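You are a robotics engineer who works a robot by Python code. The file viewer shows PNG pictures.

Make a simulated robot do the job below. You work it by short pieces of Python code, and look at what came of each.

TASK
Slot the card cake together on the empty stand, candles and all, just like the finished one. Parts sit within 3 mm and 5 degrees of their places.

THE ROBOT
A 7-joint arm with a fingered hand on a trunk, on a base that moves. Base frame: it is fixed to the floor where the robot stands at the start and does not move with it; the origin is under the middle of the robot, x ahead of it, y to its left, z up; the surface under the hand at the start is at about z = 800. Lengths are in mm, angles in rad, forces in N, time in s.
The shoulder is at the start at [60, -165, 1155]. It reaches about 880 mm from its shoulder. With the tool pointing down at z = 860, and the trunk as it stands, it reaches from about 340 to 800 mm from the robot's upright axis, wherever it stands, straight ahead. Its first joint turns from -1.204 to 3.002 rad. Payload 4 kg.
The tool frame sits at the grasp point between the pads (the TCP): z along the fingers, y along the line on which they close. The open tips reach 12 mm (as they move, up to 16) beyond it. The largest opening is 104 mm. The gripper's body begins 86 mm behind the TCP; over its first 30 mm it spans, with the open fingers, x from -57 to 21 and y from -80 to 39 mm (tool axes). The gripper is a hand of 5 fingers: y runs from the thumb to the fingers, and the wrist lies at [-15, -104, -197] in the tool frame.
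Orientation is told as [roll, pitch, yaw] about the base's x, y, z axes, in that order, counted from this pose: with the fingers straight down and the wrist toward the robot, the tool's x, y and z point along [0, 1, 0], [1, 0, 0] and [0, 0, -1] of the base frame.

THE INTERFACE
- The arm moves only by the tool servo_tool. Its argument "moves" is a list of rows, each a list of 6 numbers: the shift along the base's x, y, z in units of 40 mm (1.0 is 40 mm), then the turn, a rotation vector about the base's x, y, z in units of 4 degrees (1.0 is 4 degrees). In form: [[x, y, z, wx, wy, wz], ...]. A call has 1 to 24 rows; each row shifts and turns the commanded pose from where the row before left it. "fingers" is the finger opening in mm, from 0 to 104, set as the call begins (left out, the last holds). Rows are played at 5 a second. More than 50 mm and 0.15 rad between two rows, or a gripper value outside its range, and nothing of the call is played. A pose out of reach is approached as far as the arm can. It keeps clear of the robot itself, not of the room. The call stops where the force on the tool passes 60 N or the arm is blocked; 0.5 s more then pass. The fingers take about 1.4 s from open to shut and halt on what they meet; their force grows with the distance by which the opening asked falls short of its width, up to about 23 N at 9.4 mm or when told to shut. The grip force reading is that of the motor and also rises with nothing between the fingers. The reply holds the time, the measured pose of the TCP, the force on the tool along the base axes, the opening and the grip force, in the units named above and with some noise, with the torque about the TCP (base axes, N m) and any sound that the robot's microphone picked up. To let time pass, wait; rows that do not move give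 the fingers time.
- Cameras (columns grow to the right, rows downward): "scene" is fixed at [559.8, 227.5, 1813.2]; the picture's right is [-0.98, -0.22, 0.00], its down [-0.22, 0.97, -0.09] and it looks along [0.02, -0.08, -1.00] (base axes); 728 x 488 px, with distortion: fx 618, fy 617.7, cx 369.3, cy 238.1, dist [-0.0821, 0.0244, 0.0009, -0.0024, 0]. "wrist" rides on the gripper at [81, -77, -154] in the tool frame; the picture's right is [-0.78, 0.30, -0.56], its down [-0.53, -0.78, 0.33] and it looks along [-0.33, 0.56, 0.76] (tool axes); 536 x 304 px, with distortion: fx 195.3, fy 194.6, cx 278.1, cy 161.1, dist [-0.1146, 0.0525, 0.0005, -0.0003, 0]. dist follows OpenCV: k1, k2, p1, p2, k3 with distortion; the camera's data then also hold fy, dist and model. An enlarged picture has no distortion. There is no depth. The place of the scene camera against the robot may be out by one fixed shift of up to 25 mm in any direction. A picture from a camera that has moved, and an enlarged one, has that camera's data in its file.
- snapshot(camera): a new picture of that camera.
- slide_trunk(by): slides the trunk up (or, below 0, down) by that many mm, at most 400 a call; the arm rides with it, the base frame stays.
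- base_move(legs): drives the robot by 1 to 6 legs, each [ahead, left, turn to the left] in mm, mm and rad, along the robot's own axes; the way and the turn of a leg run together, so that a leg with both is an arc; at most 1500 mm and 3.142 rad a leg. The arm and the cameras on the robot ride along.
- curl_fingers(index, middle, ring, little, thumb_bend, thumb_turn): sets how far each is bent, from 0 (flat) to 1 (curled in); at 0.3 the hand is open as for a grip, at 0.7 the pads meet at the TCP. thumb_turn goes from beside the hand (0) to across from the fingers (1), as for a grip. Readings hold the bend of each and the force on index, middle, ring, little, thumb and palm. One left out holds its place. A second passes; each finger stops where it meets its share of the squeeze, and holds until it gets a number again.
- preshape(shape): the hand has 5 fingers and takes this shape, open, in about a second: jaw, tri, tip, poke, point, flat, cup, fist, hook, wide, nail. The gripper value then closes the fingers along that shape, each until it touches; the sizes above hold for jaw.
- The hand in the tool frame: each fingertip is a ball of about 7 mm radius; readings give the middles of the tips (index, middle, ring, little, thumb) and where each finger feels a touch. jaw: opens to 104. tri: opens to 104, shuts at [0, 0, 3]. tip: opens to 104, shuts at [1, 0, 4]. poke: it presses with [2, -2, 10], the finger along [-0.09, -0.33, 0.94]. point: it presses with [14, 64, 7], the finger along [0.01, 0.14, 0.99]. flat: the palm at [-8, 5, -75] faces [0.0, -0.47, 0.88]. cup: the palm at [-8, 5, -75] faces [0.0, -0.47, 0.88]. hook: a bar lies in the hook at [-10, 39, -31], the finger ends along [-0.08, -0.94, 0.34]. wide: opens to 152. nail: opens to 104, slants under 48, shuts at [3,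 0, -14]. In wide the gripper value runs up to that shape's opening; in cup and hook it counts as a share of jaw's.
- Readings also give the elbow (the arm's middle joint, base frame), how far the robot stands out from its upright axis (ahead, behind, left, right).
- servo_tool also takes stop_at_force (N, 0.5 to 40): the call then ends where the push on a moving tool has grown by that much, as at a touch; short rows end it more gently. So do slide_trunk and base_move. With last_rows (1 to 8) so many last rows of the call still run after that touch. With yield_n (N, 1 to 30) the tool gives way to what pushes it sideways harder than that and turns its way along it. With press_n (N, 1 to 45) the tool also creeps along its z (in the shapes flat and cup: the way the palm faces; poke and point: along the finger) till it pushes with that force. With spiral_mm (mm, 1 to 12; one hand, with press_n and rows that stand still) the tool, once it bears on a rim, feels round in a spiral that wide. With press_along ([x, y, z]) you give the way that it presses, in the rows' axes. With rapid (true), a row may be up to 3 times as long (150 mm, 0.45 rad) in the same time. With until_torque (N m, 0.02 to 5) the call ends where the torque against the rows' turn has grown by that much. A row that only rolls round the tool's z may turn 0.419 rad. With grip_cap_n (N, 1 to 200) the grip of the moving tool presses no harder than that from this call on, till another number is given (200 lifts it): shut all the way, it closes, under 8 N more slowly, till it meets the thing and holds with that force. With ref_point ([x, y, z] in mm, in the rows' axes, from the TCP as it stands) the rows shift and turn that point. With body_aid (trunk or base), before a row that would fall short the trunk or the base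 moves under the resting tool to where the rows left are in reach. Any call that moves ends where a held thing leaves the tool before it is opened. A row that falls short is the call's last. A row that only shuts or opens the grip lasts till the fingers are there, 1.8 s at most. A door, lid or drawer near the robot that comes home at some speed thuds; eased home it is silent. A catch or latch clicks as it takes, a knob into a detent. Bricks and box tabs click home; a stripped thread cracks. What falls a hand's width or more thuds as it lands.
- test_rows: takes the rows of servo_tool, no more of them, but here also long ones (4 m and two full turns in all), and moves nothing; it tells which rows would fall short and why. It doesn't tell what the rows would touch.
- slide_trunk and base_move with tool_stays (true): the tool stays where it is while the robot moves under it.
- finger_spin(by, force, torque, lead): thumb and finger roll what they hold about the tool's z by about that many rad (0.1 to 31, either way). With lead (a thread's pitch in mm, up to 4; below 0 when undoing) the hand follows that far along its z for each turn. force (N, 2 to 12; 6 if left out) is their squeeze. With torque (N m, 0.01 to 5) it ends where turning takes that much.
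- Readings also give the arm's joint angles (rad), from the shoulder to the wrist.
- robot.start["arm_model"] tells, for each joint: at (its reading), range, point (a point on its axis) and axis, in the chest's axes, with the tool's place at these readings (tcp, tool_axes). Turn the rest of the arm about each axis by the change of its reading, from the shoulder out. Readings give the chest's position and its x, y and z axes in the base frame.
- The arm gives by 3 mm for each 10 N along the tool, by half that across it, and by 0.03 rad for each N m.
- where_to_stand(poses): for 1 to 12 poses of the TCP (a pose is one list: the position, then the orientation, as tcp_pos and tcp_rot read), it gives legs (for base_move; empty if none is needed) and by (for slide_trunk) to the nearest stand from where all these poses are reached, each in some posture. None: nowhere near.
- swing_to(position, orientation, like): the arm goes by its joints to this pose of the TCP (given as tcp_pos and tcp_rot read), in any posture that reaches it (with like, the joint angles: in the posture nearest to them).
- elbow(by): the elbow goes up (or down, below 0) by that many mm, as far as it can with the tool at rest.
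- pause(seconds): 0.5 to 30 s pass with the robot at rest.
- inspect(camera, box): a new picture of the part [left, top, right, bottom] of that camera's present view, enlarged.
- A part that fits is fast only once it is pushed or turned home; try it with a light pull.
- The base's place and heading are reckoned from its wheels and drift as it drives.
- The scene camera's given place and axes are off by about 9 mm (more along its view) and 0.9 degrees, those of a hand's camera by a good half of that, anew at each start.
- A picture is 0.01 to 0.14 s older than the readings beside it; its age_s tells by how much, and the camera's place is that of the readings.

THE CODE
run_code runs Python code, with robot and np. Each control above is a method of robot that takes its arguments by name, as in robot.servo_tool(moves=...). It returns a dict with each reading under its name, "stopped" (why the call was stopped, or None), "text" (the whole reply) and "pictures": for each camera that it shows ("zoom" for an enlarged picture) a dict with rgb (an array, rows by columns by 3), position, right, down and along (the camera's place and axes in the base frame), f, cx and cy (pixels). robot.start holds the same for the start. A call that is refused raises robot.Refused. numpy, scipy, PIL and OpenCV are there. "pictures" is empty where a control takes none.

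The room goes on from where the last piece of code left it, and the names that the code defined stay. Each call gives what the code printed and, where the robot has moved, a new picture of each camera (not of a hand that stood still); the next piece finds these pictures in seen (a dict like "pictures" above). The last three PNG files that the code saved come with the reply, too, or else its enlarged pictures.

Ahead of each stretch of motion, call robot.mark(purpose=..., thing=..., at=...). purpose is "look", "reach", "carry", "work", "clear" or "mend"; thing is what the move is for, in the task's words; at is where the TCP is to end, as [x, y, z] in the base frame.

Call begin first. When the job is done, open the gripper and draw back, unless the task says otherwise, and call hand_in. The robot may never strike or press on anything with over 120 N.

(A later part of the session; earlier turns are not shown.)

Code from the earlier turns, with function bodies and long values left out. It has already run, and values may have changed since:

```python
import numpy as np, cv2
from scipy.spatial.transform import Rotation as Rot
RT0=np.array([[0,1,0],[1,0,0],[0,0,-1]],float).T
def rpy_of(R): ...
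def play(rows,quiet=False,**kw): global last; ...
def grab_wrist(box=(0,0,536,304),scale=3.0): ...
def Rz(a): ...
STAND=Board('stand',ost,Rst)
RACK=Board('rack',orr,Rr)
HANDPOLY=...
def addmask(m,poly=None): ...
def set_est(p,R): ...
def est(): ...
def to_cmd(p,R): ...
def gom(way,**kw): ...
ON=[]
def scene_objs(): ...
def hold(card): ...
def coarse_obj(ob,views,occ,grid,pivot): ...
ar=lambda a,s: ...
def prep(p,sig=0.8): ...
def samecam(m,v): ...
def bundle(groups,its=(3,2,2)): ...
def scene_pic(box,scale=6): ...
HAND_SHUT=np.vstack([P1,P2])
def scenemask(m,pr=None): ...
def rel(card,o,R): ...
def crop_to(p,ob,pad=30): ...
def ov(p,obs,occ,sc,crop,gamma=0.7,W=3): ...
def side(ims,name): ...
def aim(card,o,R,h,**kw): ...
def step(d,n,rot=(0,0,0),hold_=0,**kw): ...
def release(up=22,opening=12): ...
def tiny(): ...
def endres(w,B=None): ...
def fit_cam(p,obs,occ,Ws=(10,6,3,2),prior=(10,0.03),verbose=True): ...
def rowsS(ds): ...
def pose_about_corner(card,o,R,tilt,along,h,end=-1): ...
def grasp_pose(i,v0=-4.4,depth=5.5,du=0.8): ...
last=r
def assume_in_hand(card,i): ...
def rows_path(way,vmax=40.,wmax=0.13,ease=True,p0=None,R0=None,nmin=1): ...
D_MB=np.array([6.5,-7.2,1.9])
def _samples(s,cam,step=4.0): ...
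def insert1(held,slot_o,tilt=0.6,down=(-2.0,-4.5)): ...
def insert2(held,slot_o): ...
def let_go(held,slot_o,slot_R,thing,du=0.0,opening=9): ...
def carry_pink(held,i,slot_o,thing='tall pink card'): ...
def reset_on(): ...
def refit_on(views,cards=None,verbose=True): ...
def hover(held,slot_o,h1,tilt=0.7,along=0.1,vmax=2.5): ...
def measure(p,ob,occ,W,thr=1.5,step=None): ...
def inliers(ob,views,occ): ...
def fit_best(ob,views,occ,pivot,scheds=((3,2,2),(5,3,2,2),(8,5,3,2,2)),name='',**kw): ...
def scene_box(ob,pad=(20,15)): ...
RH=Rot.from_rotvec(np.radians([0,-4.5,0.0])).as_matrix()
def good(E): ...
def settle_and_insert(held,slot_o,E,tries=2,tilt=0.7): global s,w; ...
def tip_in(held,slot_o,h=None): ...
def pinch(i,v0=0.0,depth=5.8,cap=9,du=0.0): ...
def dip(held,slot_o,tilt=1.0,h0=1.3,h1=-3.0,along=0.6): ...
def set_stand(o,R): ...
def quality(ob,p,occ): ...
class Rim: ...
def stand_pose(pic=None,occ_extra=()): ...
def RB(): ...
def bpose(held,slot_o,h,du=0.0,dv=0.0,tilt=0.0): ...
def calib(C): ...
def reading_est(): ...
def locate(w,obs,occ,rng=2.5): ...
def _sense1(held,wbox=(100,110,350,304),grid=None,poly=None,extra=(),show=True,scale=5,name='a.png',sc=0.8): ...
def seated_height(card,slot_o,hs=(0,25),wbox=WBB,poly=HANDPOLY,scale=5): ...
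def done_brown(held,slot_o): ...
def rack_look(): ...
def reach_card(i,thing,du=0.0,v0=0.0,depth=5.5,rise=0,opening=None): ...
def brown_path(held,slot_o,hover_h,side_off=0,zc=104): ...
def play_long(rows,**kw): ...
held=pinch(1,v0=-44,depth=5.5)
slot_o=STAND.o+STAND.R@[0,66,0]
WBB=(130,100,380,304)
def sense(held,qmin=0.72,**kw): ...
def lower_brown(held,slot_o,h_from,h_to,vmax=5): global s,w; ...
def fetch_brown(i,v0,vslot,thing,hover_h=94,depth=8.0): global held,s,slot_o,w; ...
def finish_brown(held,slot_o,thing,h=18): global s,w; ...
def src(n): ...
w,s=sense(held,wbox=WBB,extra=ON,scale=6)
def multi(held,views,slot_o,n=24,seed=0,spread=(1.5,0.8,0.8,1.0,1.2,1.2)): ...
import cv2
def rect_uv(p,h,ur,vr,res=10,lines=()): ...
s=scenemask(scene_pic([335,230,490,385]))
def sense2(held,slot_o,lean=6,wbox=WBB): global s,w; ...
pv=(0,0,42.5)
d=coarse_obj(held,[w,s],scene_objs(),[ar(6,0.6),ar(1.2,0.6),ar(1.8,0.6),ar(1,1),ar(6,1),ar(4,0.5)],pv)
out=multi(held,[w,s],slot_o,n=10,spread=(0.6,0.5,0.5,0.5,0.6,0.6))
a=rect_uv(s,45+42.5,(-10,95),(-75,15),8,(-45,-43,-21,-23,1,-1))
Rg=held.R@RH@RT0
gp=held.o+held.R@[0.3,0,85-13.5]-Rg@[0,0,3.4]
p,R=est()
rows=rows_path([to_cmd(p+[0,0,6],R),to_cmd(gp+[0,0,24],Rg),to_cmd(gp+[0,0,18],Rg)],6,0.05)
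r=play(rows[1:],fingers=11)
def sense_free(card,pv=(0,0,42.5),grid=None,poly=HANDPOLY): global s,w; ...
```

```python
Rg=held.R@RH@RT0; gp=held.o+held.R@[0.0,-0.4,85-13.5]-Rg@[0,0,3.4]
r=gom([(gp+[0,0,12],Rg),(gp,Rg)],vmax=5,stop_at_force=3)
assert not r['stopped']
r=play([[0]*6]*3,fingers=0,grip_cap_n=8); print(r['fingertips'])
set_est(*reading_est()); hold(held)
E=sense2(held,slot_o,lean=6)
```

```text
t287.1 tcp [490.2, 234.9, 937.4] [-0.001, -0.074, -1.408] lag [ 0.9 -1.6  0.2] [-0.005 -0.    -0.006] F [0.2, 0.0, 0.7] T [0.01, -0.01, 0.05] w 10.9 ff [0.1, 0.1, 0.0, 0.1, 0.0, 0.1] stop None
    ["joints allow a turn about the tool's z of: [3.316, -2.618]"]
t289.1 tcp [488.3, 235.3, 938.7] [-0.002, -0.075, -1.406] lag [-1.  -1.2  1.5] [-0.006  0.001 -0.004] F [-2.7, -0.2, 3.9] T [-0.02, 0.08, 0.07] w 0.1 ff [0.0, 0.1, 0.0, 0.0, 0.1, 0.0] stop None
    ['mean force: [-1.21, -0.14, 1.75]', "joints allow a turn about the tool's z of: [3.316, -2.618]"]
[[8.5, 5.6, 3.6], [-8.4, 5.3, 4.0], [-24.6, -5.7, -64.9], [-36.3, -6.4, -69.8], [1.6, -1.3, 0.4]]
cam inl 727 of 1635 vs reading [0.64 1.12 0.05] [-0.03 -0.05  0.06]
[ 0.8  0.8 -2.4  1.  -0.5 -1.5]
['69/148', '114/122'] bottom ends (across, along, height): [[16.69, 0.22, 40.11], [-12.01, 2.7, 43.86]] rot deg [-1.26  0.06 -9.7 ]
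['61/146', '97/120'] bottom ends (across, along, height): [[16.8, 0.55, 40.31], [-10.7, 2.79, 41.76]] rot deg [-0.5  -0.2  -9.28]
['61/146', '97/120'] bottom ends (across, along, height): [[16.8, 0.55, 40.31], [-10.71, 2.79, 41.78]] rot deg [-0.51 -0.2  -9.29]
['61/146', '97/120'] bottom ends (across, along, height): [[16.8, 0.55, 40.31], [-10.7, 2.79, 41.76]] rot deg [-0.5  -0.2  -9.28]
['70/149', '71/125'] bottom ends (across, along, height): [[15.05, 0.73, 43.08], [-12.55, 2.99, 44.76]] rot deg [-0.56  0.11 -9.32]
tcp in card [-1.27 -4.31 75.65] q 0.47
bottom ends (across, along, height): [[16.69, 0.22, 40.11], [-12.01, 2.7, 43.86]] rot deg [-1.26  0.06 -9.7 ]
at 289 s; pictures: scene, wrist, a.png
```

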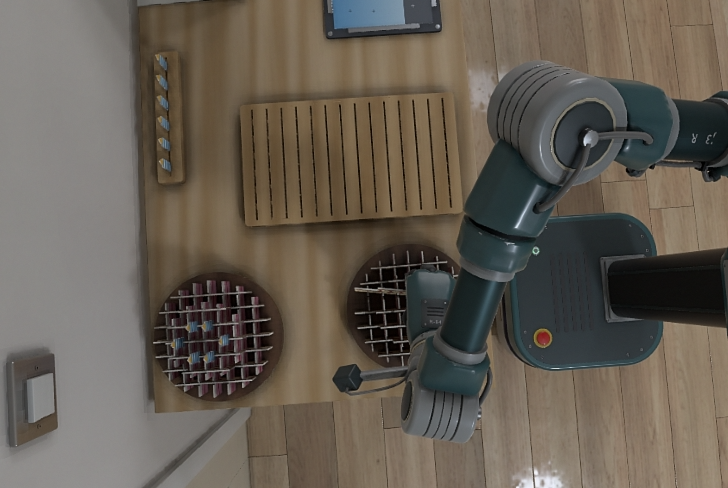

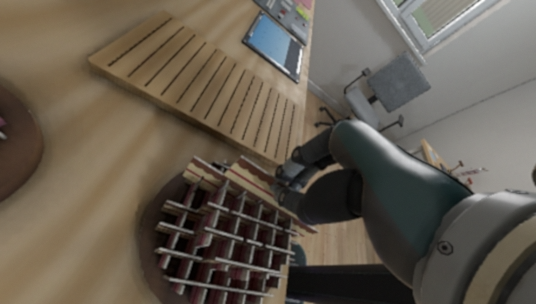

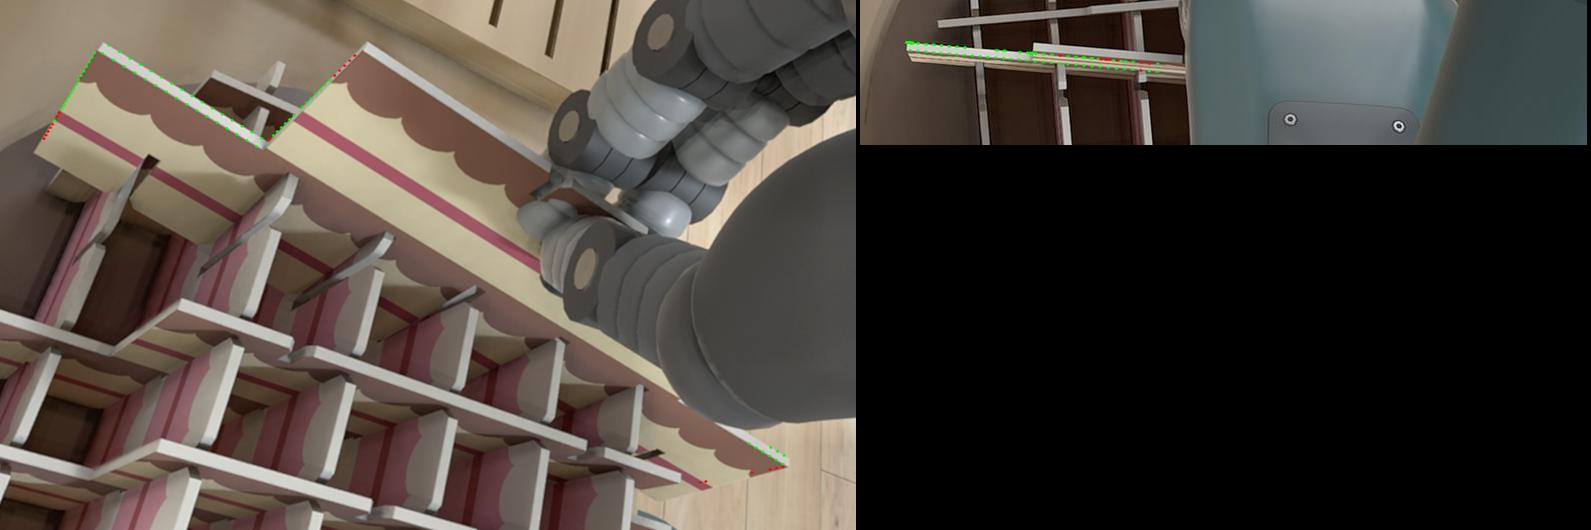

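```python
so=stand_pose(occ_extra=[held]); refit_on([so],[c_ for c_ in ON if c_.kind=='B'])
w=addmask(grab_wrist(WBB,6),HAND_SHUT); locate(w,[STAND,RACK]+ON,scene_objs()+[held]); s=so
slot_o=STAND.o+STAND.R@[0,-22,0]
held.o,held.R=slot_o+STAND.R@[0,0,42.5],Rz(np.radians(-9))@RB()
d=coarse_obj(held,[w,s],scene_objs(),[ar(5,0.6),ar(1.8,0.6),ar(1.8,0.6),ar(2,1),np.arange(-2,10,0.7),ar(3,0.5)],(0,0,42.5)); print(d)
out=multi(held,[w,s],slot_o,n=10,spread=(0.6,0.5,0.5,0.5,0.6,0.6))
print('centre at slit ends',((held.o+held.R@[0,0,42.5]-slot_o)@STAND.R).round(2),'top',((held.o+held.R@[0,0,85]-slot_o)@STAND.R).round(2),'tcp',((est()[0]-slot_o)@STAND.R).round(2))
print('tips in card',[((est()[0]+est()[1]@np.array(last['fingertips'][k])-held.o)@held.R).round(1) for k in (0,1,4)])
side([ov(w,[held]+ON,scene_objs()+[held],0.9,crop_to(w,held,50)),ov(s,[held]+ON,scene_objs(),0.9,(0,0,930,930))],'a.png')
```

```text
stand moved since start [2.15 0.02 0.  ] [ 0.    0.   -0.69] rim n 78
  B [ -0.28 -66.39  -0.01] [-0.43 -0.31  0.03]
  B [ 0.94 65.77 -0.33] [ 0.83 -0.36 -0.43]
  B [ 0.58 43.75 -0.43] [ 0.05  0.1  -0.14]
  B [ 0.52 21.55  0.34] [-0.   -0.06 -0.13]
  B [ 0.52 -0.25 -0.32] [ 0.09  0.1  -0.24]
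  B [ -0.28 -44.5    0.82] [-0.71 -0.33 -0.02]
cam inl 930 of 1624 vs reading [ 0.48  0.52 -0.04] [0.07 0.02 0.1 ]
(array([ 2.2,  1.2, -0. , -1. ,  4.3, -0.5]), np.float64(219.71436725288294))
['135/160', '92/117'] bottom ends (across, along, height): [[13.43, -0.79, 41.12], [-15.17, 1.66, 44.58]] rot deg [-0.83  4.02 -9.7 ]
['135/160', '91/117'] bottom ends (across, along, height): [[13.43, -0.79, 41.12], [-15.18, 1.66, 44.57]] rot deg [-0.83  4.02 -9.7 ]
['135/160', '91/117'] bottom ends (across, along, height): [[13.43, -0.79, 41.12], [-15.18, 1.66, 44.57]] rot deg [-0.83  4.02 -9.7 ]
['135/160', '91/117'] bottom ends (across, along, height): [[13.43, -0.79, 41.12], [-15.17, 1.66, 44.57]] rot deg [-0.83  4.02 -9.7 ]
['135/160', '91/117'] bottom ends (across, along, height): [[13.43, -0.79, 41.12], [-15.18, 1.66, 44.57]] rot deg [-0.83  4.02 -9.7 ]
centre at slit ends [ 0.79 -2.14 85.24] top [  1.15  -5.15 127.63] tcp [ -2.46  -0.91 117.62]
tips in card [array([ 3. ,  4.6, 72. ]), array([  3.1, -12.3,  71.3]), array([-4.1, -2.5, 74.1])]
at 289 s; pictures: a.png
```

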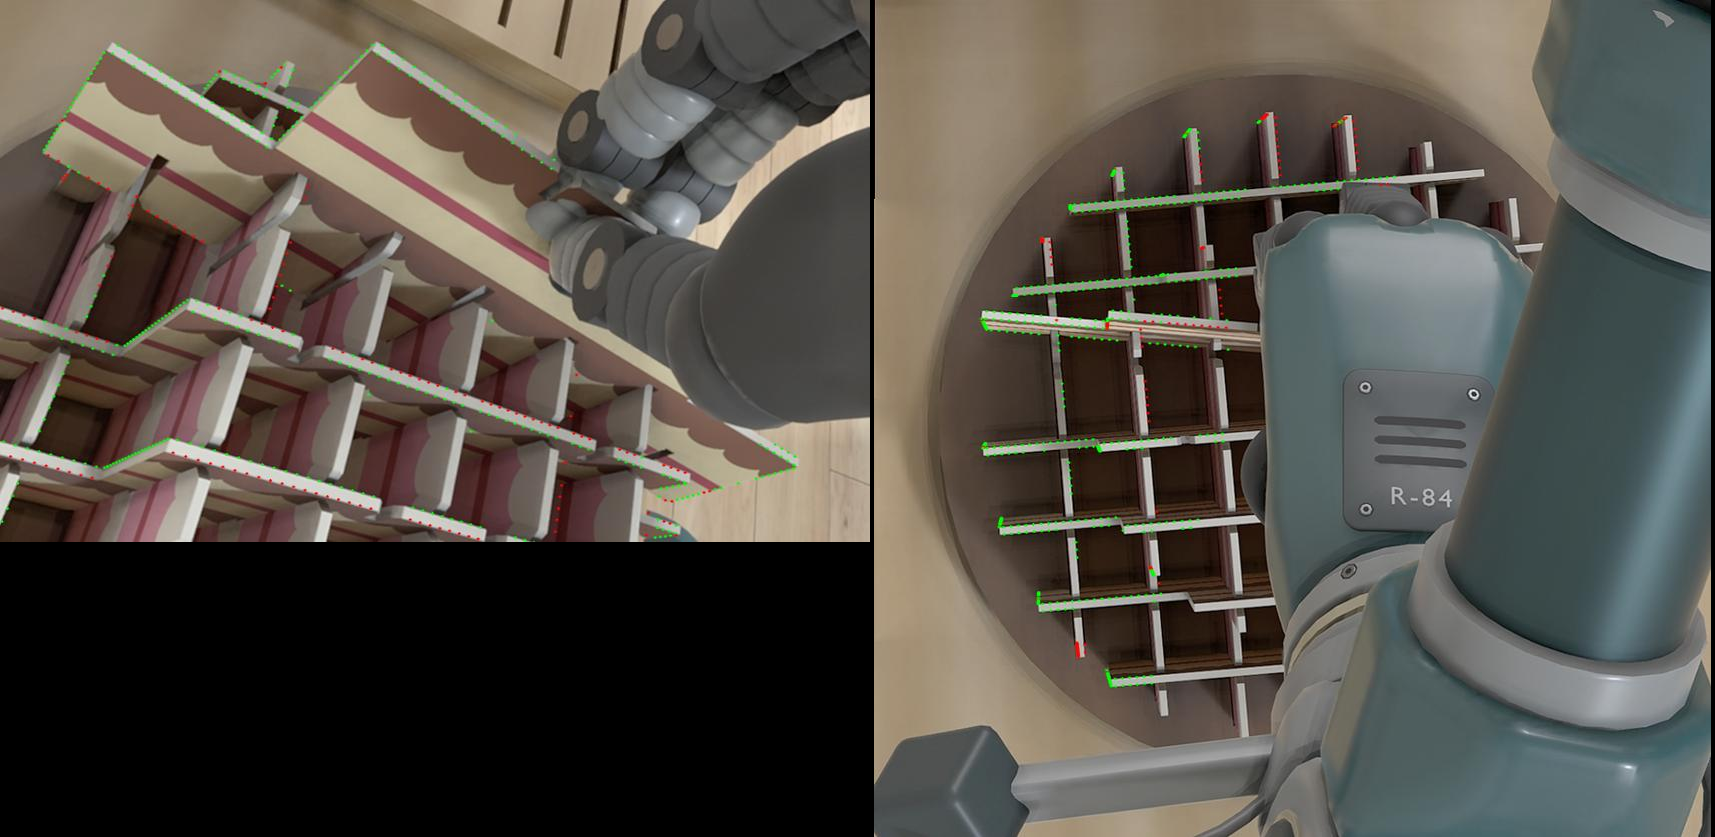

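```python
p,R=est(); pt,Rt=bpose(held,slot_o,45.5); print(((pt-p)@STAND.R).round(2),rpy_of(Rt))
Rm=Rot.from_rotvec(Rot.from_matrix(Rt@R.T).as_rotvec()*0.15).as_matrix()@R
r=gom([(p+(pt-p)*[0.4,0.4,0]+[0,0,3.0],Rm),(pt,Rt)],vmax=2,wmax=0.03); print(r['fingertips'])
E=sense2(held,slot_o,lean=7)
```

```text
[-1.61  3.79  2.56] [ 0.015 -0.142 -1.241]
t291.2 tcp [486.3, 238.4, 941.5] [0.019, -0.139, -1.237] lag [-0.4 -1.3  1.7] [-0.001 -0.    -0.002] F [-0.1, -1.6, -0.4] T [0.06, -0.13, 0.03] w 0.1 ff [1.8, 1.8, 0.0, 0.0, 3.6, 0.0] stop None
    ['touch: [[10.3, 5.0, 3.8], [-9.2, 0.6, 3.3], -, -, [1.5, 1.1, 0.9]]', "joints allow a turn about the tool's z of: [3.491, -2.443]"]
[[9.1, 6.7, 3.4], [-8.7, 3.2, 2.4], [-25.2, -4.6, -65.7], [-36.3, -6.4, -69.8], [2.2, -0.6, 0.4]]
cam inl 656 of 1781 vs reading [-0.26  0.   -0.22] [0.02 0.03 0.  ]
[ 0.8  0.8 -0.8  0.  -1.5 -3. ]
['64/179', '49/126'] bottom ends (across, along, height): [[9.73, 0.62, 44.14], [-6.86, 1.43, 45.16]] rot deg [-0.38 -0.72 -5.59]
['33/165', '51/126'] bottom ends (across, along, height): [[8.14, 1.2, 46.85], [-1.7, 1.58, 41.2]] rot deg [ 1.86 -1.48 -3.34]
['32/172', '49/124'] bottom ends (across, along, height): [[8.65, 1.22, 46.05], [-3.79, 1.73, 41.61]] rot deg [ 1.46 -0.98 -4.2 ]
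['33/170', '45/129'] bottom ends (across, along, height): [[6.38, 0.35, 45.0], [-3.89, 0.67, 46.18]] rot deg [-0.41 -0.43 -3.45]
['37/165', '37/126'] bottom ends (across, along, height): [[7.93, 0.47, 44.54], [-1.85, 0.75, 45.54]] rot deg [-0.37 -1.1  -3.28]
tcp in card [-2.07 -5.94 75.6 ] q 0.36
bottom ends (across, along, height): [[9.73, 0.62, 44.14], [-6.86, 1.43, 45.16]] rot deg [-0.38 -0.72 -5.59]
at 292 s; pictures: scene, wrist, a.png
```

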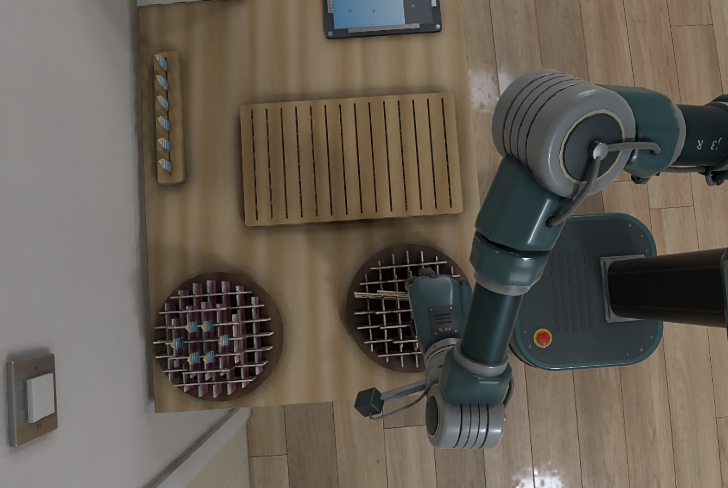

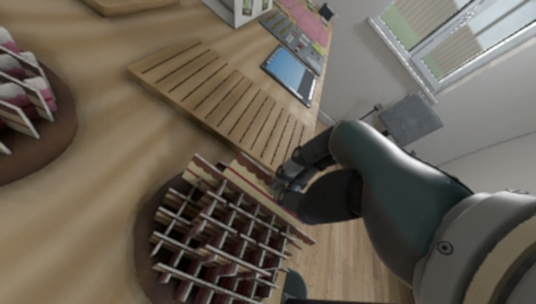

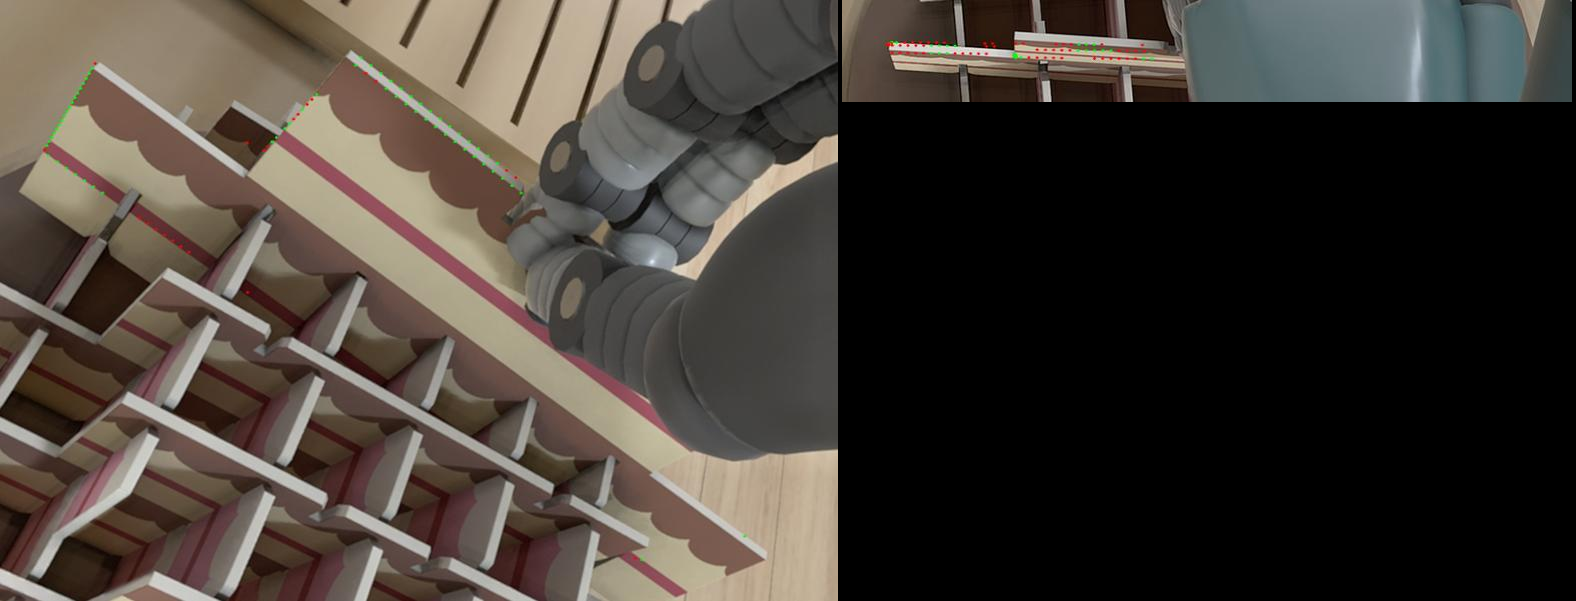

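```python
def remeasure(card,vslot=-22,poly=HAND_SHUT,lean=(-12,14),yaw=(-12,4),h=(40,47)):
    global w,s,slot_o
    s=stand_pose(occ_extra=[card]); refit_on([s],[c_ for c_ in ON if c_.kind=='B'])
    w=addmask(grab_wrist(WBB,6),poly); locate(w,[STAND,RACK]+ON,scene_objs()+[card])
    slot_o=STAND.o+STAND.R@[0,vslot,0]
    card.o,card.R=slot_o+STAND.R@[0,0,42.5],RB()
    d=coarse_obj(card,[w,s],scene_objs(),[ar(9,0.75),[0],np.arange(h[0],h[1],0.8)-42.5,[0],np.arange(lean[0],lean[1],1.0),np.arange(yaw[0],yaw[1],0.7)],(0,0,42.5)); print(d)
    d=coarse_obj(card,[w,s],scene_objs(),[ar(1,0.5),ar(1.2,0.6),ar(1.2,0.6),ar(2,0.5),ar(1.5,0.5),ar(1,0.5)],(0,0,42.5)); print(d)
    out=multi(card,[w,s],slot_o,n=8,spread=(0.6,0.5,0.5,0.5,0.6,0.6))
    print('centre at slit ends',((card.o+card.R@[0,0,42.5]-slot_o)@STAND.R).round(2),'top',((card.o+card.R@[0,0,85]-slot_o)@STAND.R).round(2),'tcp',((est()[0]-slot_o)@STAND.R).round(2))
    print('slit ends (v,z)',[((card.o+card.R@[0,y,42.5]-slot_o)@STAND.R)[1:].round(1).tolist() for y in (-44,-22,0,22,44)])
    print('tips in card',[((est()[0]+est()[1]@np.array(last['fingertips'][k])-card.o)@card.R).round(1) for k in (0,1,4)])
    side([ov(w,[card]+ON,scene_objs()+[card],0.9,crop_to(w,card,50)),ov(s,[card]+ON,scene_objs(),0.9,(0,0,930,930))],'a.png')
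remeasure(held)
```

```text
stand moved since start [ 2.87 -0.09  0.  ] [ 0.    0.   -0.81] rim n 96
  B [ -0.42 -67.35   0.52] [-0.28 -1.79  0.1 ]
  B [ 0.65 65.73 -0.19] [ 0.86 -0.28 -0.14]
  B [ 0.45 43.82 -0.49] [ 0.12 -0.08 -0.04]
  B [ 0.36 21.82 -0.  ] [ 0.06 -0.   -0.11]
  B [ 0.37 -0.06 -0.45] [ 0.12 -0.01 -0.16]
  B [ -1.   -44.42   0.93] [-1.13 -0.3   0.09]
cam inl 1122 of 1769 vs reading [ 0.17 -0.03 -1.02] [-0.02 -0.05 -0.04]
(array([-2.25,  0.  ,  1.5 ,  0.  ,  1.  , -7.8 ]), np.float64(165.32290974361777))
(array([-0.5,  1.2,  0.6, -0.5,  0. , -0.5]), np.float64(204.99901122627324))
['45/190', '103/129'] bottom ends (across, along, height): [[9.3, 0.43, 44.48], [-15.52, 2.25, 45.69]] rot deg [-0.37  0.51 -8.38]
['45/190', '103/129'] bottom ends (across, along, height): [[9.3, 0.43, 44.47], [-15.52, 2.25, 45.7]] rot deg [-0.37  0.51 -8.38]
['45/190', '103/129'] bottom ends (across, along, height): [[9.31, 0.43, 44.42], [-15.55, 2.25, 45.76]] rot deg [-0.42  0.52 -8.39]
['43/190', '103/129'] bottom ends (across, along, height): [[9.31, 0.46, 44.5], [-15.52, 2.28, 45.58]] rot deg [-0.33  0.51 -8.38]
['41/190', '102/128'] bottom ends (across, along, height): [[9.43, 0.38, 44.26], [-15.56, 2.23, 45.98]] rot deg [-0.55  0.43 -8.44]
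centre at slit ends [ 1.59  2.71 87.58] top [  1.84   2.31 130.08] tcp [ -4.41   2.2  119.45]
slit ends (v,z) [[9.1, 87.9], [5.9, 87.7], [2.7, 87.6], [-0.5, 87.4], [-3.7, 87.3]]
tips in card [array([ 6.6,  4.2, 72.2]), array([  6.1, -14. ,  72.2]), array([ 0.2, -4. , 73.9])]
at 292 s; pictures: a.png
```

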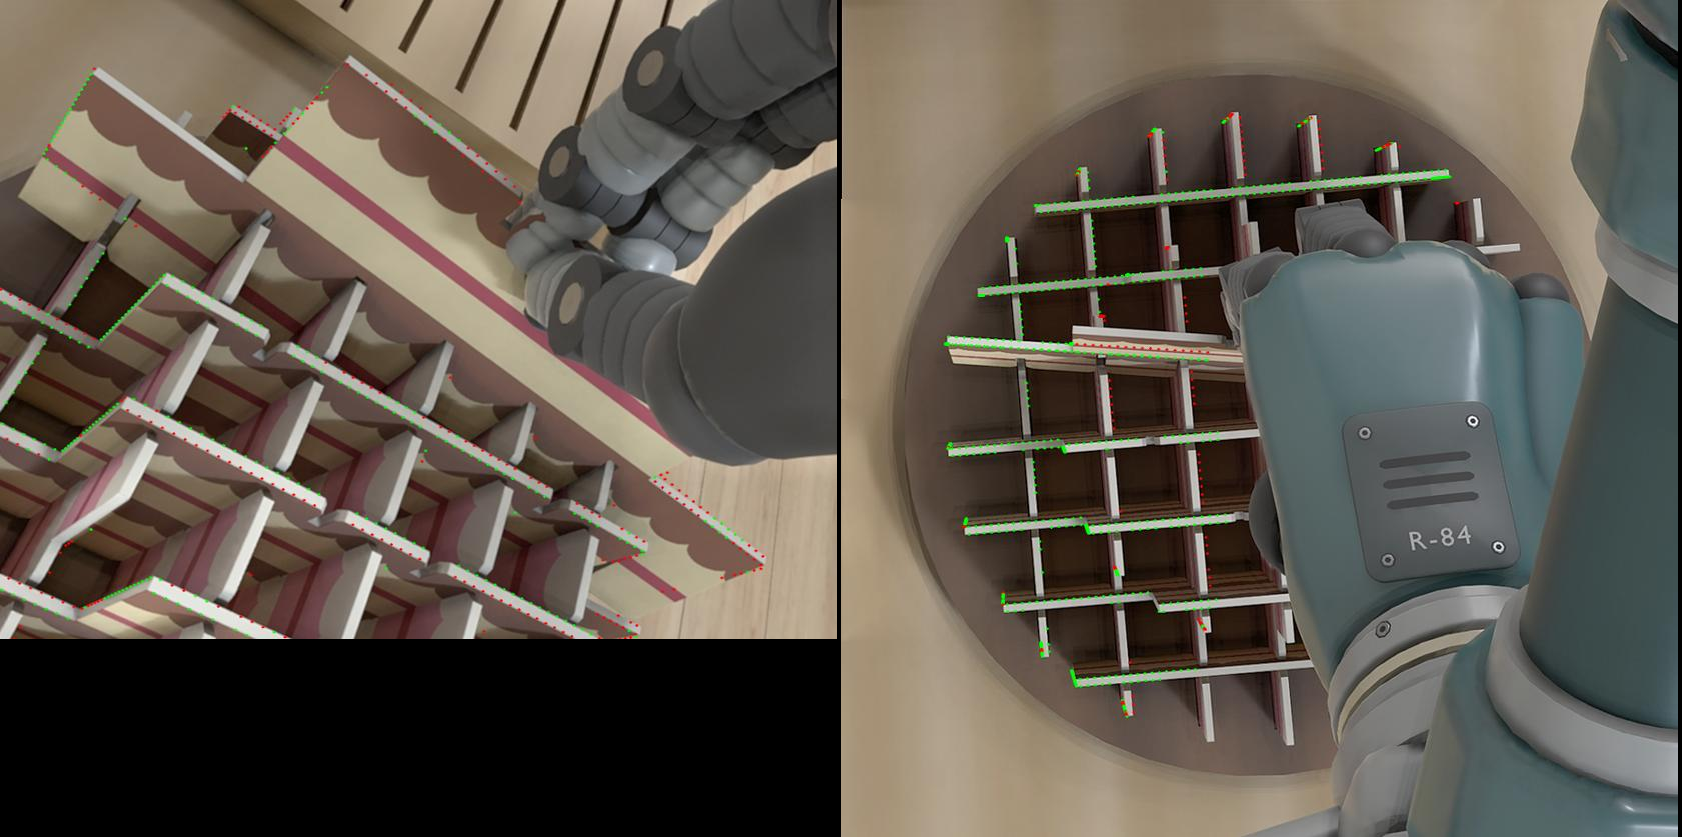

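```python
def refit(card,lean0,yaw0,h0=43,v0=0):
    card.R=Rz(np.radians(yaw0))@RB()@Rot.from_rotvec([0,np.radians(lean0),0]).as_matrix(); card.o=slot_o+STAND.R@[0,v0,h0+42.5]-card.R@[0,0,42.5]
    d=coarse_obj(card,[w,s],scene_objs(),[ar(4.5,0.75),ar(1,1),ar(2.4,0.8),ar(1,1),ar(4,0.8),ar(2.1,0.7)],(0,0,42.5)); print(d)
    d=coarse_obj(card,[w,s],scene_objs(),[ar(1,0.5),ar(1.2,0.6),ar(1.2,0.6),ar(2,0.5),ar(1.5,0.5),ar(1,0.5)],(0,0,42.5)); print(d)
    out=multi(card,[w,s],slot_o,n=8,spread=(0.6,0.5,0.5,0.5,0.6,0.6))
    print('centre at slit ends',((card.o+card.R@[0,0,42.5]-slot_o)@STAND.R).round(2),'top',((card.o+card.R@[0,0,85]-slot_o)@STAND.R).round(2),'tcp',((est()[0]-slot_o)@STAND.R).round(2))
    print('slit ends (v,z)',[((card.o+card.R@[0,y,42.5]-slot_o)@STAND.R)[1:].round(1).tolist() for y in (-44,-22,0,22,44)])
    print('tips in card',[((est()[0]+est()[1]@np.array(last['fingertips'][k])-card.o)@card.R).round(1) for k in (0,1,4)])
    side([ov(w,[card],scene_objs()+[card],0.9,crop_to(w,card,50)),ov(s,[card],scene_objs(),0.9,crop_to(s,card,80))],'a.png')
refit(held,7,-8.4,43,3)
```

```text
(array([ 1.5,  1. , -2.4, -1. , -1.6,  0.7]), np.float64(194.90208872703235))
(array([-1. ,  0. ,  0. , -1. ,  1.5,  0. ]), np.float64(228.69246492983598))
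['154/183', '22/129'] bottom ends (across, along, height): [[1.37, -0.35, 38.81], [-20.46, 1.17, 45.02]] rot deg [-1.56  8.21 -7.5 ]
['153/183', '22/129'] bottom ends (across, along, height): [[1.36, -0.35, 38.82], [-20.44, 1.16, 45.01]] rot deg [-1.56  8.2  -7.49]
['142/183', '25/129'] bottom ends (across, along, height): [[1.36, -0.21, 38.81], [-19.95, 1.22, 44.23]] rot deg [-1.31  8.23 -7.31]
['91/183', '65/126'] bottom ends (across, along, height): [[3.57, -0.87, 38.05], [-19.89, 0.89, 45.05]] rot deg [-1.86  7.22 -8.05]
['91/183', '65/126'] bottom ends (across, along, height): [[3.57, -0.87, 38.05], [-19.89, 0.9, 45.05]] rot deg [-1.86  7.22 -8.05]
centre at slit ends [ 1.16  3.42 83.97] top [  1.92  -2.7  126.02] tcp [ -4.41   2.2  119.45]
slit ends (v,z) [[9.1, 85.6], [6.2, 84.8], [3.4, 84.0], [0.6, 83.2], [-2.2, 82.4]]
tips in card [array([ 2.8,  3.5, 76.6]), array([  2. , -14.6,  76. ]), array([-3.9, -4.5, 77.2])]
at 292 s; pictures: a.png
```

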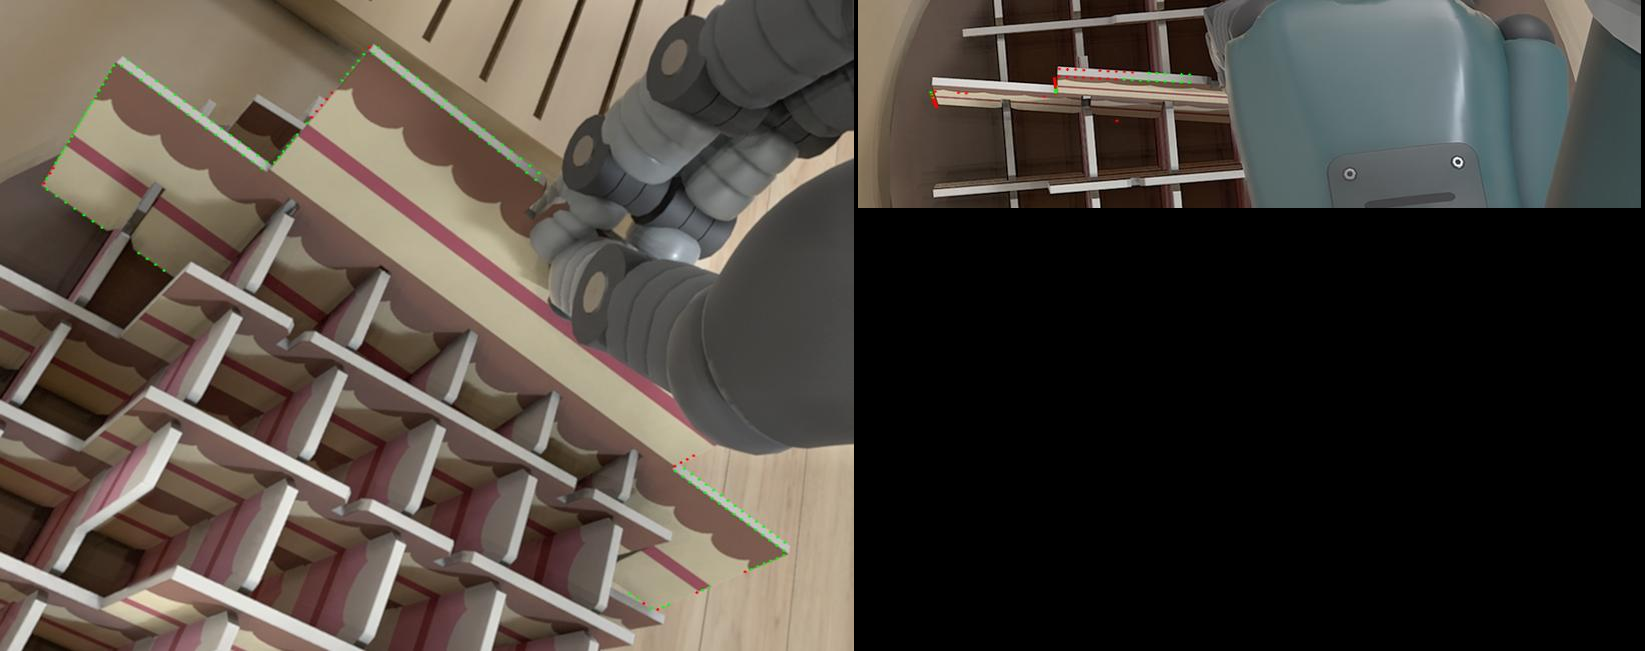

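```python
r=play([[0]*6]*3,fingers=12); print(r['fingertips'])
s=stand_pose(occ_extra=[held]); refit_on([s],[c_ for c_ in ON if c_.kind=='B'])
w=addmask(grab_wrist(WBB,6),HANDPOLY); locate(w,[STAND,RACK]+ON,scene_objs()+[held]); slot_o=STAND.o+STAND.R@[0,-22,0]
refit(held,2,-7,42,3)
```

```text
t293.5 tcp [486.1, 237.9, 941.0] [0.024, -0.147, -1.238] lag [-0.6 -1.8  1.2] [-0.007 -0.007 -0.002] F [-0.8, -0.4, -0.1] T [0.04, 0.02, -0.01] w 12.3 ff [0.1, 0.1, 0.1, 0.0, 0.0, 0.0] stop None
    ['mean force: [-0.04, -0.2, 0.32]', "joints allow a turn about the tool's z of: [3.491, -2.443]"]
[[9.2, 13.0, 4.3], [-8.2, 13.8, 2.9], [-25.2, -7.5, -56.6], [-34.9, -7.7, -62.0], [0.5, -14.6, 2.7]]
stand moved since start [2.81 0.   0.  ] [ 0.   0.  -0.8] rim n 96
  B [ -0.7  -67.34   0.94] [-0.51 -1.79 -0.3 ]
  B [ 0.72 65.75 -0.04] [ 0.79 -0.21 -0.24]
  B [ 0.36 43.82 -0.53] [ 0.07 -0.13 -0.2 ]
  B [ 0.38 21.87  0.39] [ 0.07  0.01 -0.44]
  B [ 0.41  0.   -0.68] [ 0.17  0.02 -0.42]
  B [ -0.97 -44.3    0.91] [-1.12 -0.23 -0.15]
cam inl 907 of 1685 vs reading [0.07 0.08 0.01] [ 0.02 -0.13  0.  ]
(array([-2.25,  0.  ,  1.6 , -1.  , -0.8 ,  2.1 ]), np.float64(199.51467445037298))
(array([ 1. ,  0.6, -1.2,  0. ,  0. ,  0.5]), np.float64(217.3928833382701))
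['107/132', '91/123'] bottom ends (across, along, height): [[1.17, -0.06, 42.01], [-8.22, 0.21, 43.36]] rot deg [-0.44  0.46 -3.16]
['103/131', '94/123'] bottom ends (across, along, height): [[1.21, 0.02, 42.01], [-7.74, 0.25, 43.18]] rot deg [-0.39  0.37 -3.01]
['107/132', '90/123'] bottom ends (across, along, height): [[1.17, -0.06, 42.01], [-8.23, 0.21, 43.37]] rot deg [-0.44  0.46 -3.16]
['107/132', '89/122'] bottom ends (across, along, height): [[1.17, -0.06, 42.01], [-8.23, 0.21, 43.37]] rot deg [-0.44  0.46 -3.17]
['103/131', '93/122'] bottom ends (across, along, height): [[1.21, 0.02, 42.01], [-7.73, 0.26, 43.18]] rot deg [-0.38  0.37 -3.01]
centre at slit ends [ 0.4   3.18 85.18] top [  0.72   2.83 127.68] tcp [ -4.79   1.79 119.98]
slit ends (v,z) [[5.6, 85.5], [4.4, 85.4], [3.2, 85.2], [2.0, 85.0], [0.7, 84.8]]
tips in card [array([14.1,  5. , 75.3]), array([ 16.1, -12.4,  76.3]), array([-12.6,  -5.9,  72.4])]
at 294 s; pictures: scene, wrist, a.png
```

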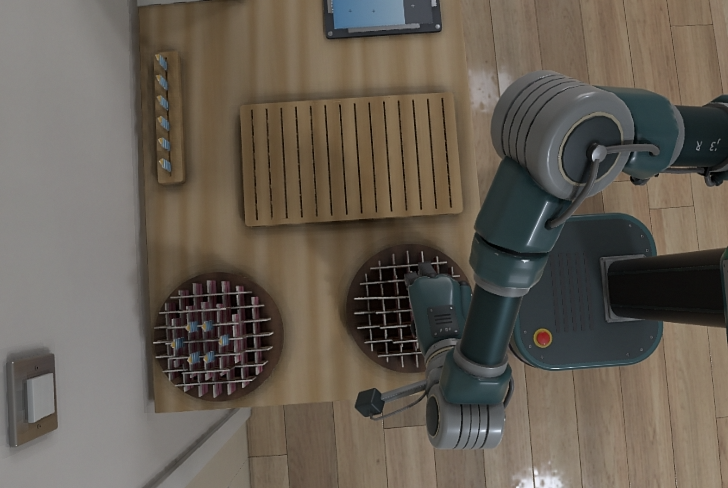

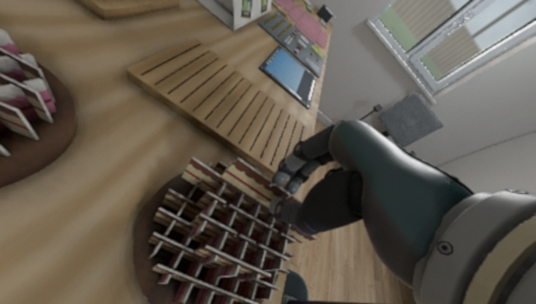

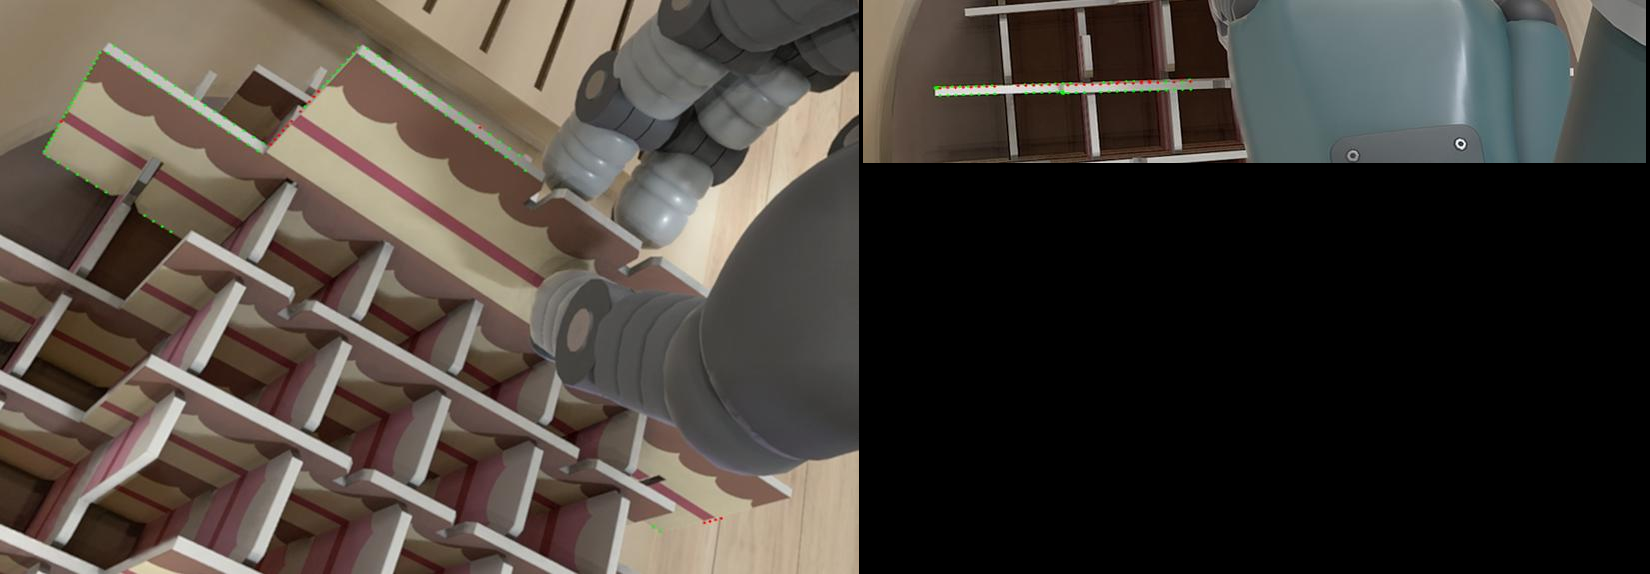

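```python
p,R=est(); Rg=RB()@Rot.from_rotvec([0,np.radians(-6),0]).as_matrix()@RT0
th=np.array(last['fingertips'][4])
def at_thumb(u,v,z): return slot_o+STAND.R@[u,v,z]-Rg@th,Rg
way=[at_thumb(-25,4.5+13,114),at_thumb(-58,6.5+12,103),at_thumb(-72,7.2+11,93),at_thumb(-72,7.2+10,85)]
rows=rows_path([to_cmd(*x) for x in way],12,0.03); print(len(rows),rpy_of(Rg),robot.test_rows(moves=rows)['text'][:300])
for x in way: print([((x[0]+x[1]@np.array(last['fingertips'][k])-slot_o)@STAND.R).round(1).tolist() for k in (0,1,2,3,4)])
```

```text
8 [ 0.    -0.105 -1.265] every row is in reach
fingertips at the last pose, as now bent (base frame): [[434.0, 208.0, 907.0], [417.0, 203.0, 908.0], [394.0, 223.0, 964.0], [383.0, 221.0, 970.0], [417.0, 231.0, 905.0]]
[[-16.3, -10.1, 115.3], [-33.7, -10.8, 116.8], [-50.7, 16.6, 173.7], [-60.4, 17.4, 179.1], [-25.0, 17.5, 114.0]]
[[-49.3, -9.1, 104.3], [-66.7, -9.8, 105.8], [-83.7, 17.6, 162.7], [-93.4, 18.4, 168.1], [-58.0, 18.5, 103.0]]
[[-63.3, -9.4, 94.3], [-80.7, -10.1, 95.8], [-97.7, 17.3, 152.7], [-107.4, 18.1, 158.1], [-72.0, 18.2, 93.0]]
[[-63.3, -10.4, 86.3], [-80.7, -11.1, 87.8], [-97.7, 16.3, 144.7], [-107.4, 17.1, 150.1], [-72.0, 17.2, 85.0]]
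at 294 s; pictures: scene, wrist
```

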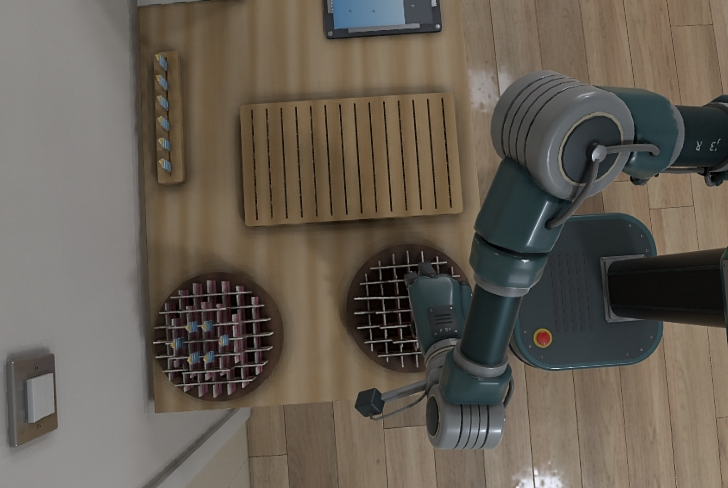

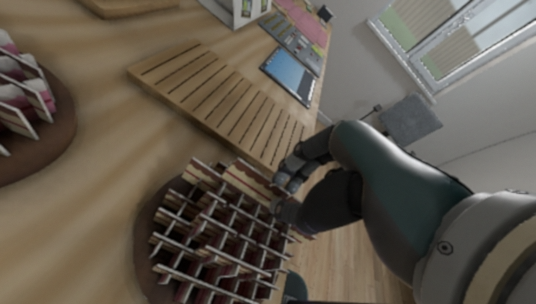

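```python
robot.mark(purpose='mend',thing='last brown card',at=(way[-1][0]-D_MB).tolist())
r=play(rows,stop_at_force=2.5)
if r['stopped']: set_est(*reading_est())
def look_free(card,lean0,yaw0,h0,v0):
    global w,s,slot_o
    s=stand_pose(occ_extra=[card]); slot_o=STAND.o+STAND.R@[0,-22,0]
    w=addmask(grab_wrist(WBB,6),HANDPOLY); locate(w,[STAND,RACK]+ON,scene_objs()+[card])
    refit(card,lean0,yaw0,h0,v0)
    print('tips',[((est()[0]+est()[1]@np.array(last['fingertips'][k])-slot_o)@STAND.R).round(1).tolist() for k in (0,1,4)])
look_free(held,0.5,-3.1,42.6,3.2)
```

```text
t297.1 tcp [421.7, 217.9, 910.8] [-0.002, -0.106, -1.262] lag [-0.  -2.5  1.8] [-0.007 -0.007 -0.003] F [-0.4, 0.3, 1.0] T [0.02, -0.02, -0.01] w 12.3 ff [0.1, 0.1, 0.1, 0.1, 0.0, 0.0] stop None
    ["joints allow a turn about the tool's z of: [3.316, -2.443]"]
stand moved since start [ 2.95 -0.03  0.  ] [ 0.   0.  -0.9] rim n 107
cam inl 590 of 1112 vs reading [ 0.05  1.22 -1.53] [-0.04 -0.13  0.05]
(array([ 0. ,  0. , -0.8, -1. , -0. , -0. ]), np.float64(274.3845795571456))
(array([0. , 0. , 0. , 0.5, 0. , 0. ]), np.float64(277.9034768657702))
['96/108', '141/187'] bottom ends (across, along, height): [[1.05, 0.0, 41.15], [-7.64, 0.23, 41.82]] rot deg [-0.22  0.32 -2.92]
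['96/108', '141/187'] bottom ends (across, along, height): [[1.05, 0.0, 41.15], [-7.64, 0.23, 41.82]] rot deg [-0.22  0.32 -2.92]
['96/108', '141/187'] bottom ends (across, along, height): [[1.05, 0.0, 41.15], [-7.64, 0.23, 41.82]] rot deg [-0.22  0.32 -2.92]
['96/108', '140/187'] bottom ends (across, along, height): [[1.05, 0.0, 41.15], [-7.64, 0.23, 41.82]] rot deg [-0.22  0.32 -2.93]
['96/108', '140/187'] bottom ends (across, along, height): [[1.05, 0.01, 41.15], [-7.64, 0.23, 41.82]] rot deg [-0.22  0.32 -2.92]
centre at slit ends [ 0.27  3.06 83.98] top [  0.42   2.82 126.48] tcp [-72.37   3.47  88.29]
slit ends (v,z) [[5.3, 84.2], [4.2, 84.1], [3.1, 84.0], [1.9, 83.9], [0.8, 83.8]]
tips in card [array([ 16.2, -62.7,  43.7]), array([ 17.7, -80. ,  45.2]), array([-10.9, -72.8,  42.2])]
tips [[-63.2, -9.9, 85.4], [-80.6, -10.6, 86.9], [-71.9, 17.7, 84.1]]
at 297 s; pictures: scene, wrist, a.png
```

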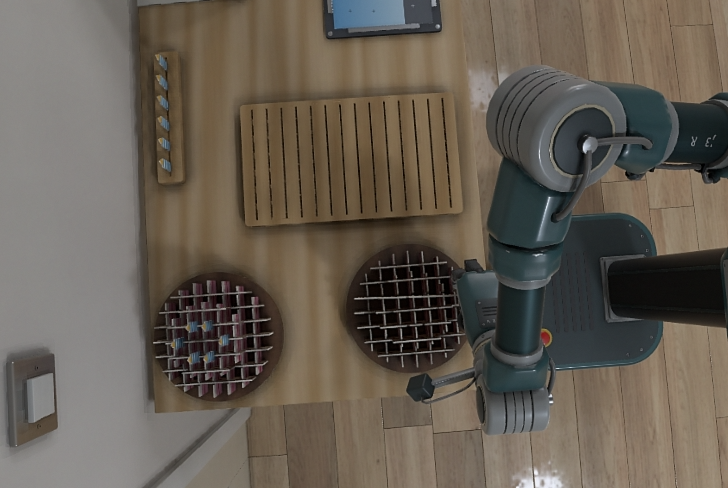

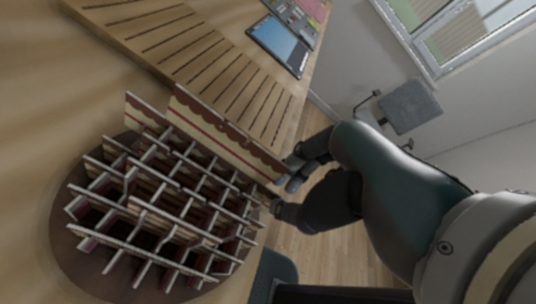

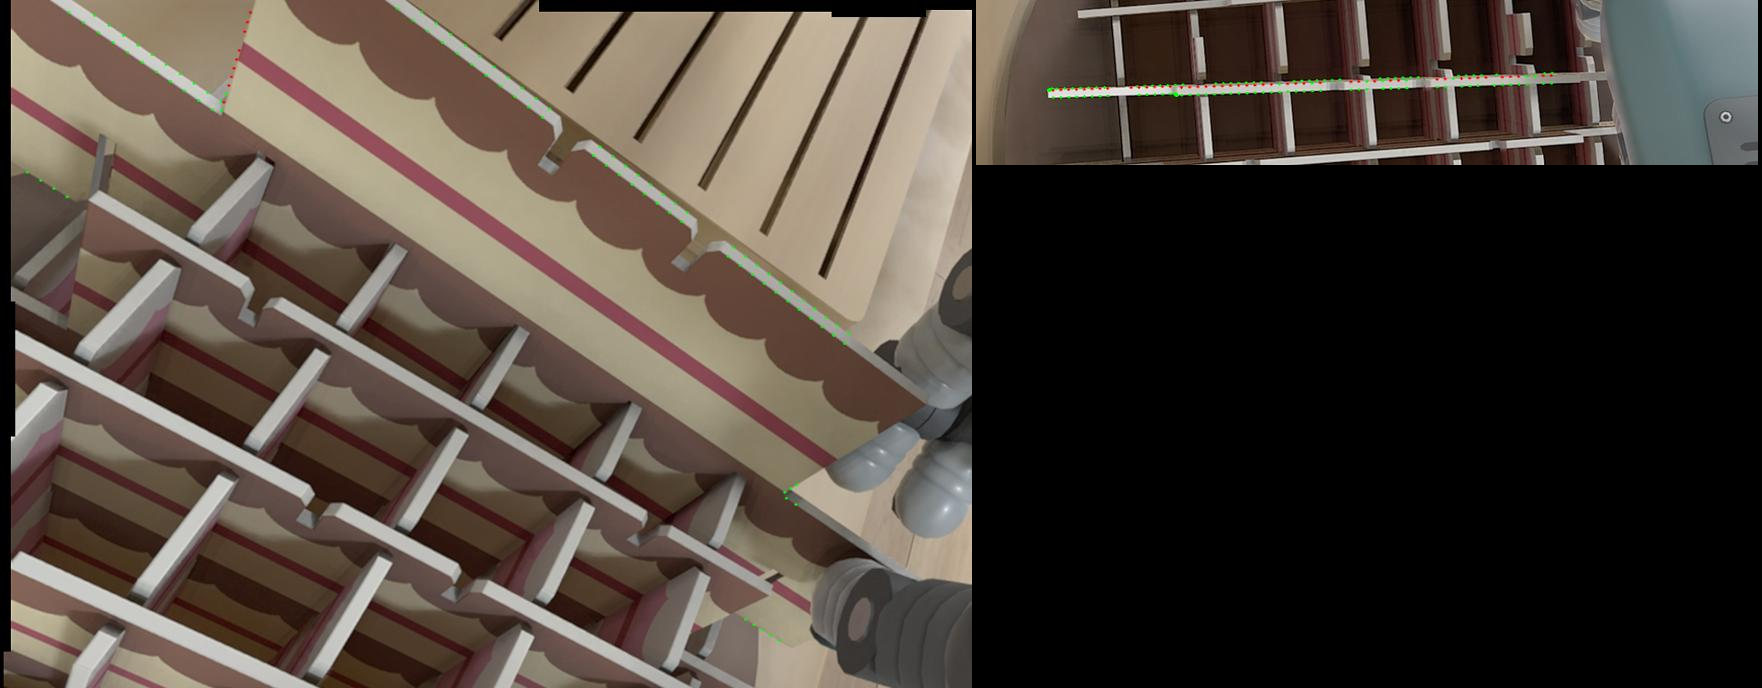

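```python
V=STAND.R[:,1]
rows=[np.r_[-V*k/40,0,0,0].tolist() for k in (2.5,1.5,1.2,1.2,1.0,1.0,0.9)]+[[0]*6]
r=play(rows,stop_at_force=2.5)
if r['stopped']: set_est(*reading_est())
s=scenemask(scene_pic([335,230,490,385])); w=addmask(grab_wrist(WBB,6),HANDPOLY)
side([cv2.resize(w['rgb'],None,fx=0.6,fy=0.6),s['rgb']],'a.png')
```

```text
t298.9 tcp [424.9, 210.3, 909.1] [-0.002, -0.106, -1.262] lag [ 0.4 -1.2  0.1] [-0.007 -0.007 -0.003] F [0.1, -0.5, 0.5] T [-0.02, -0.01, 0.01] w 12.3 ff [0.0, 0.0, 0.0, 0.0, 0.0, 0.1] stop None
    ["joints allow a turn about the tool's z of: [3.316, -2.443]"]
at 299 s; pictures: scene, wrist, a.png
```

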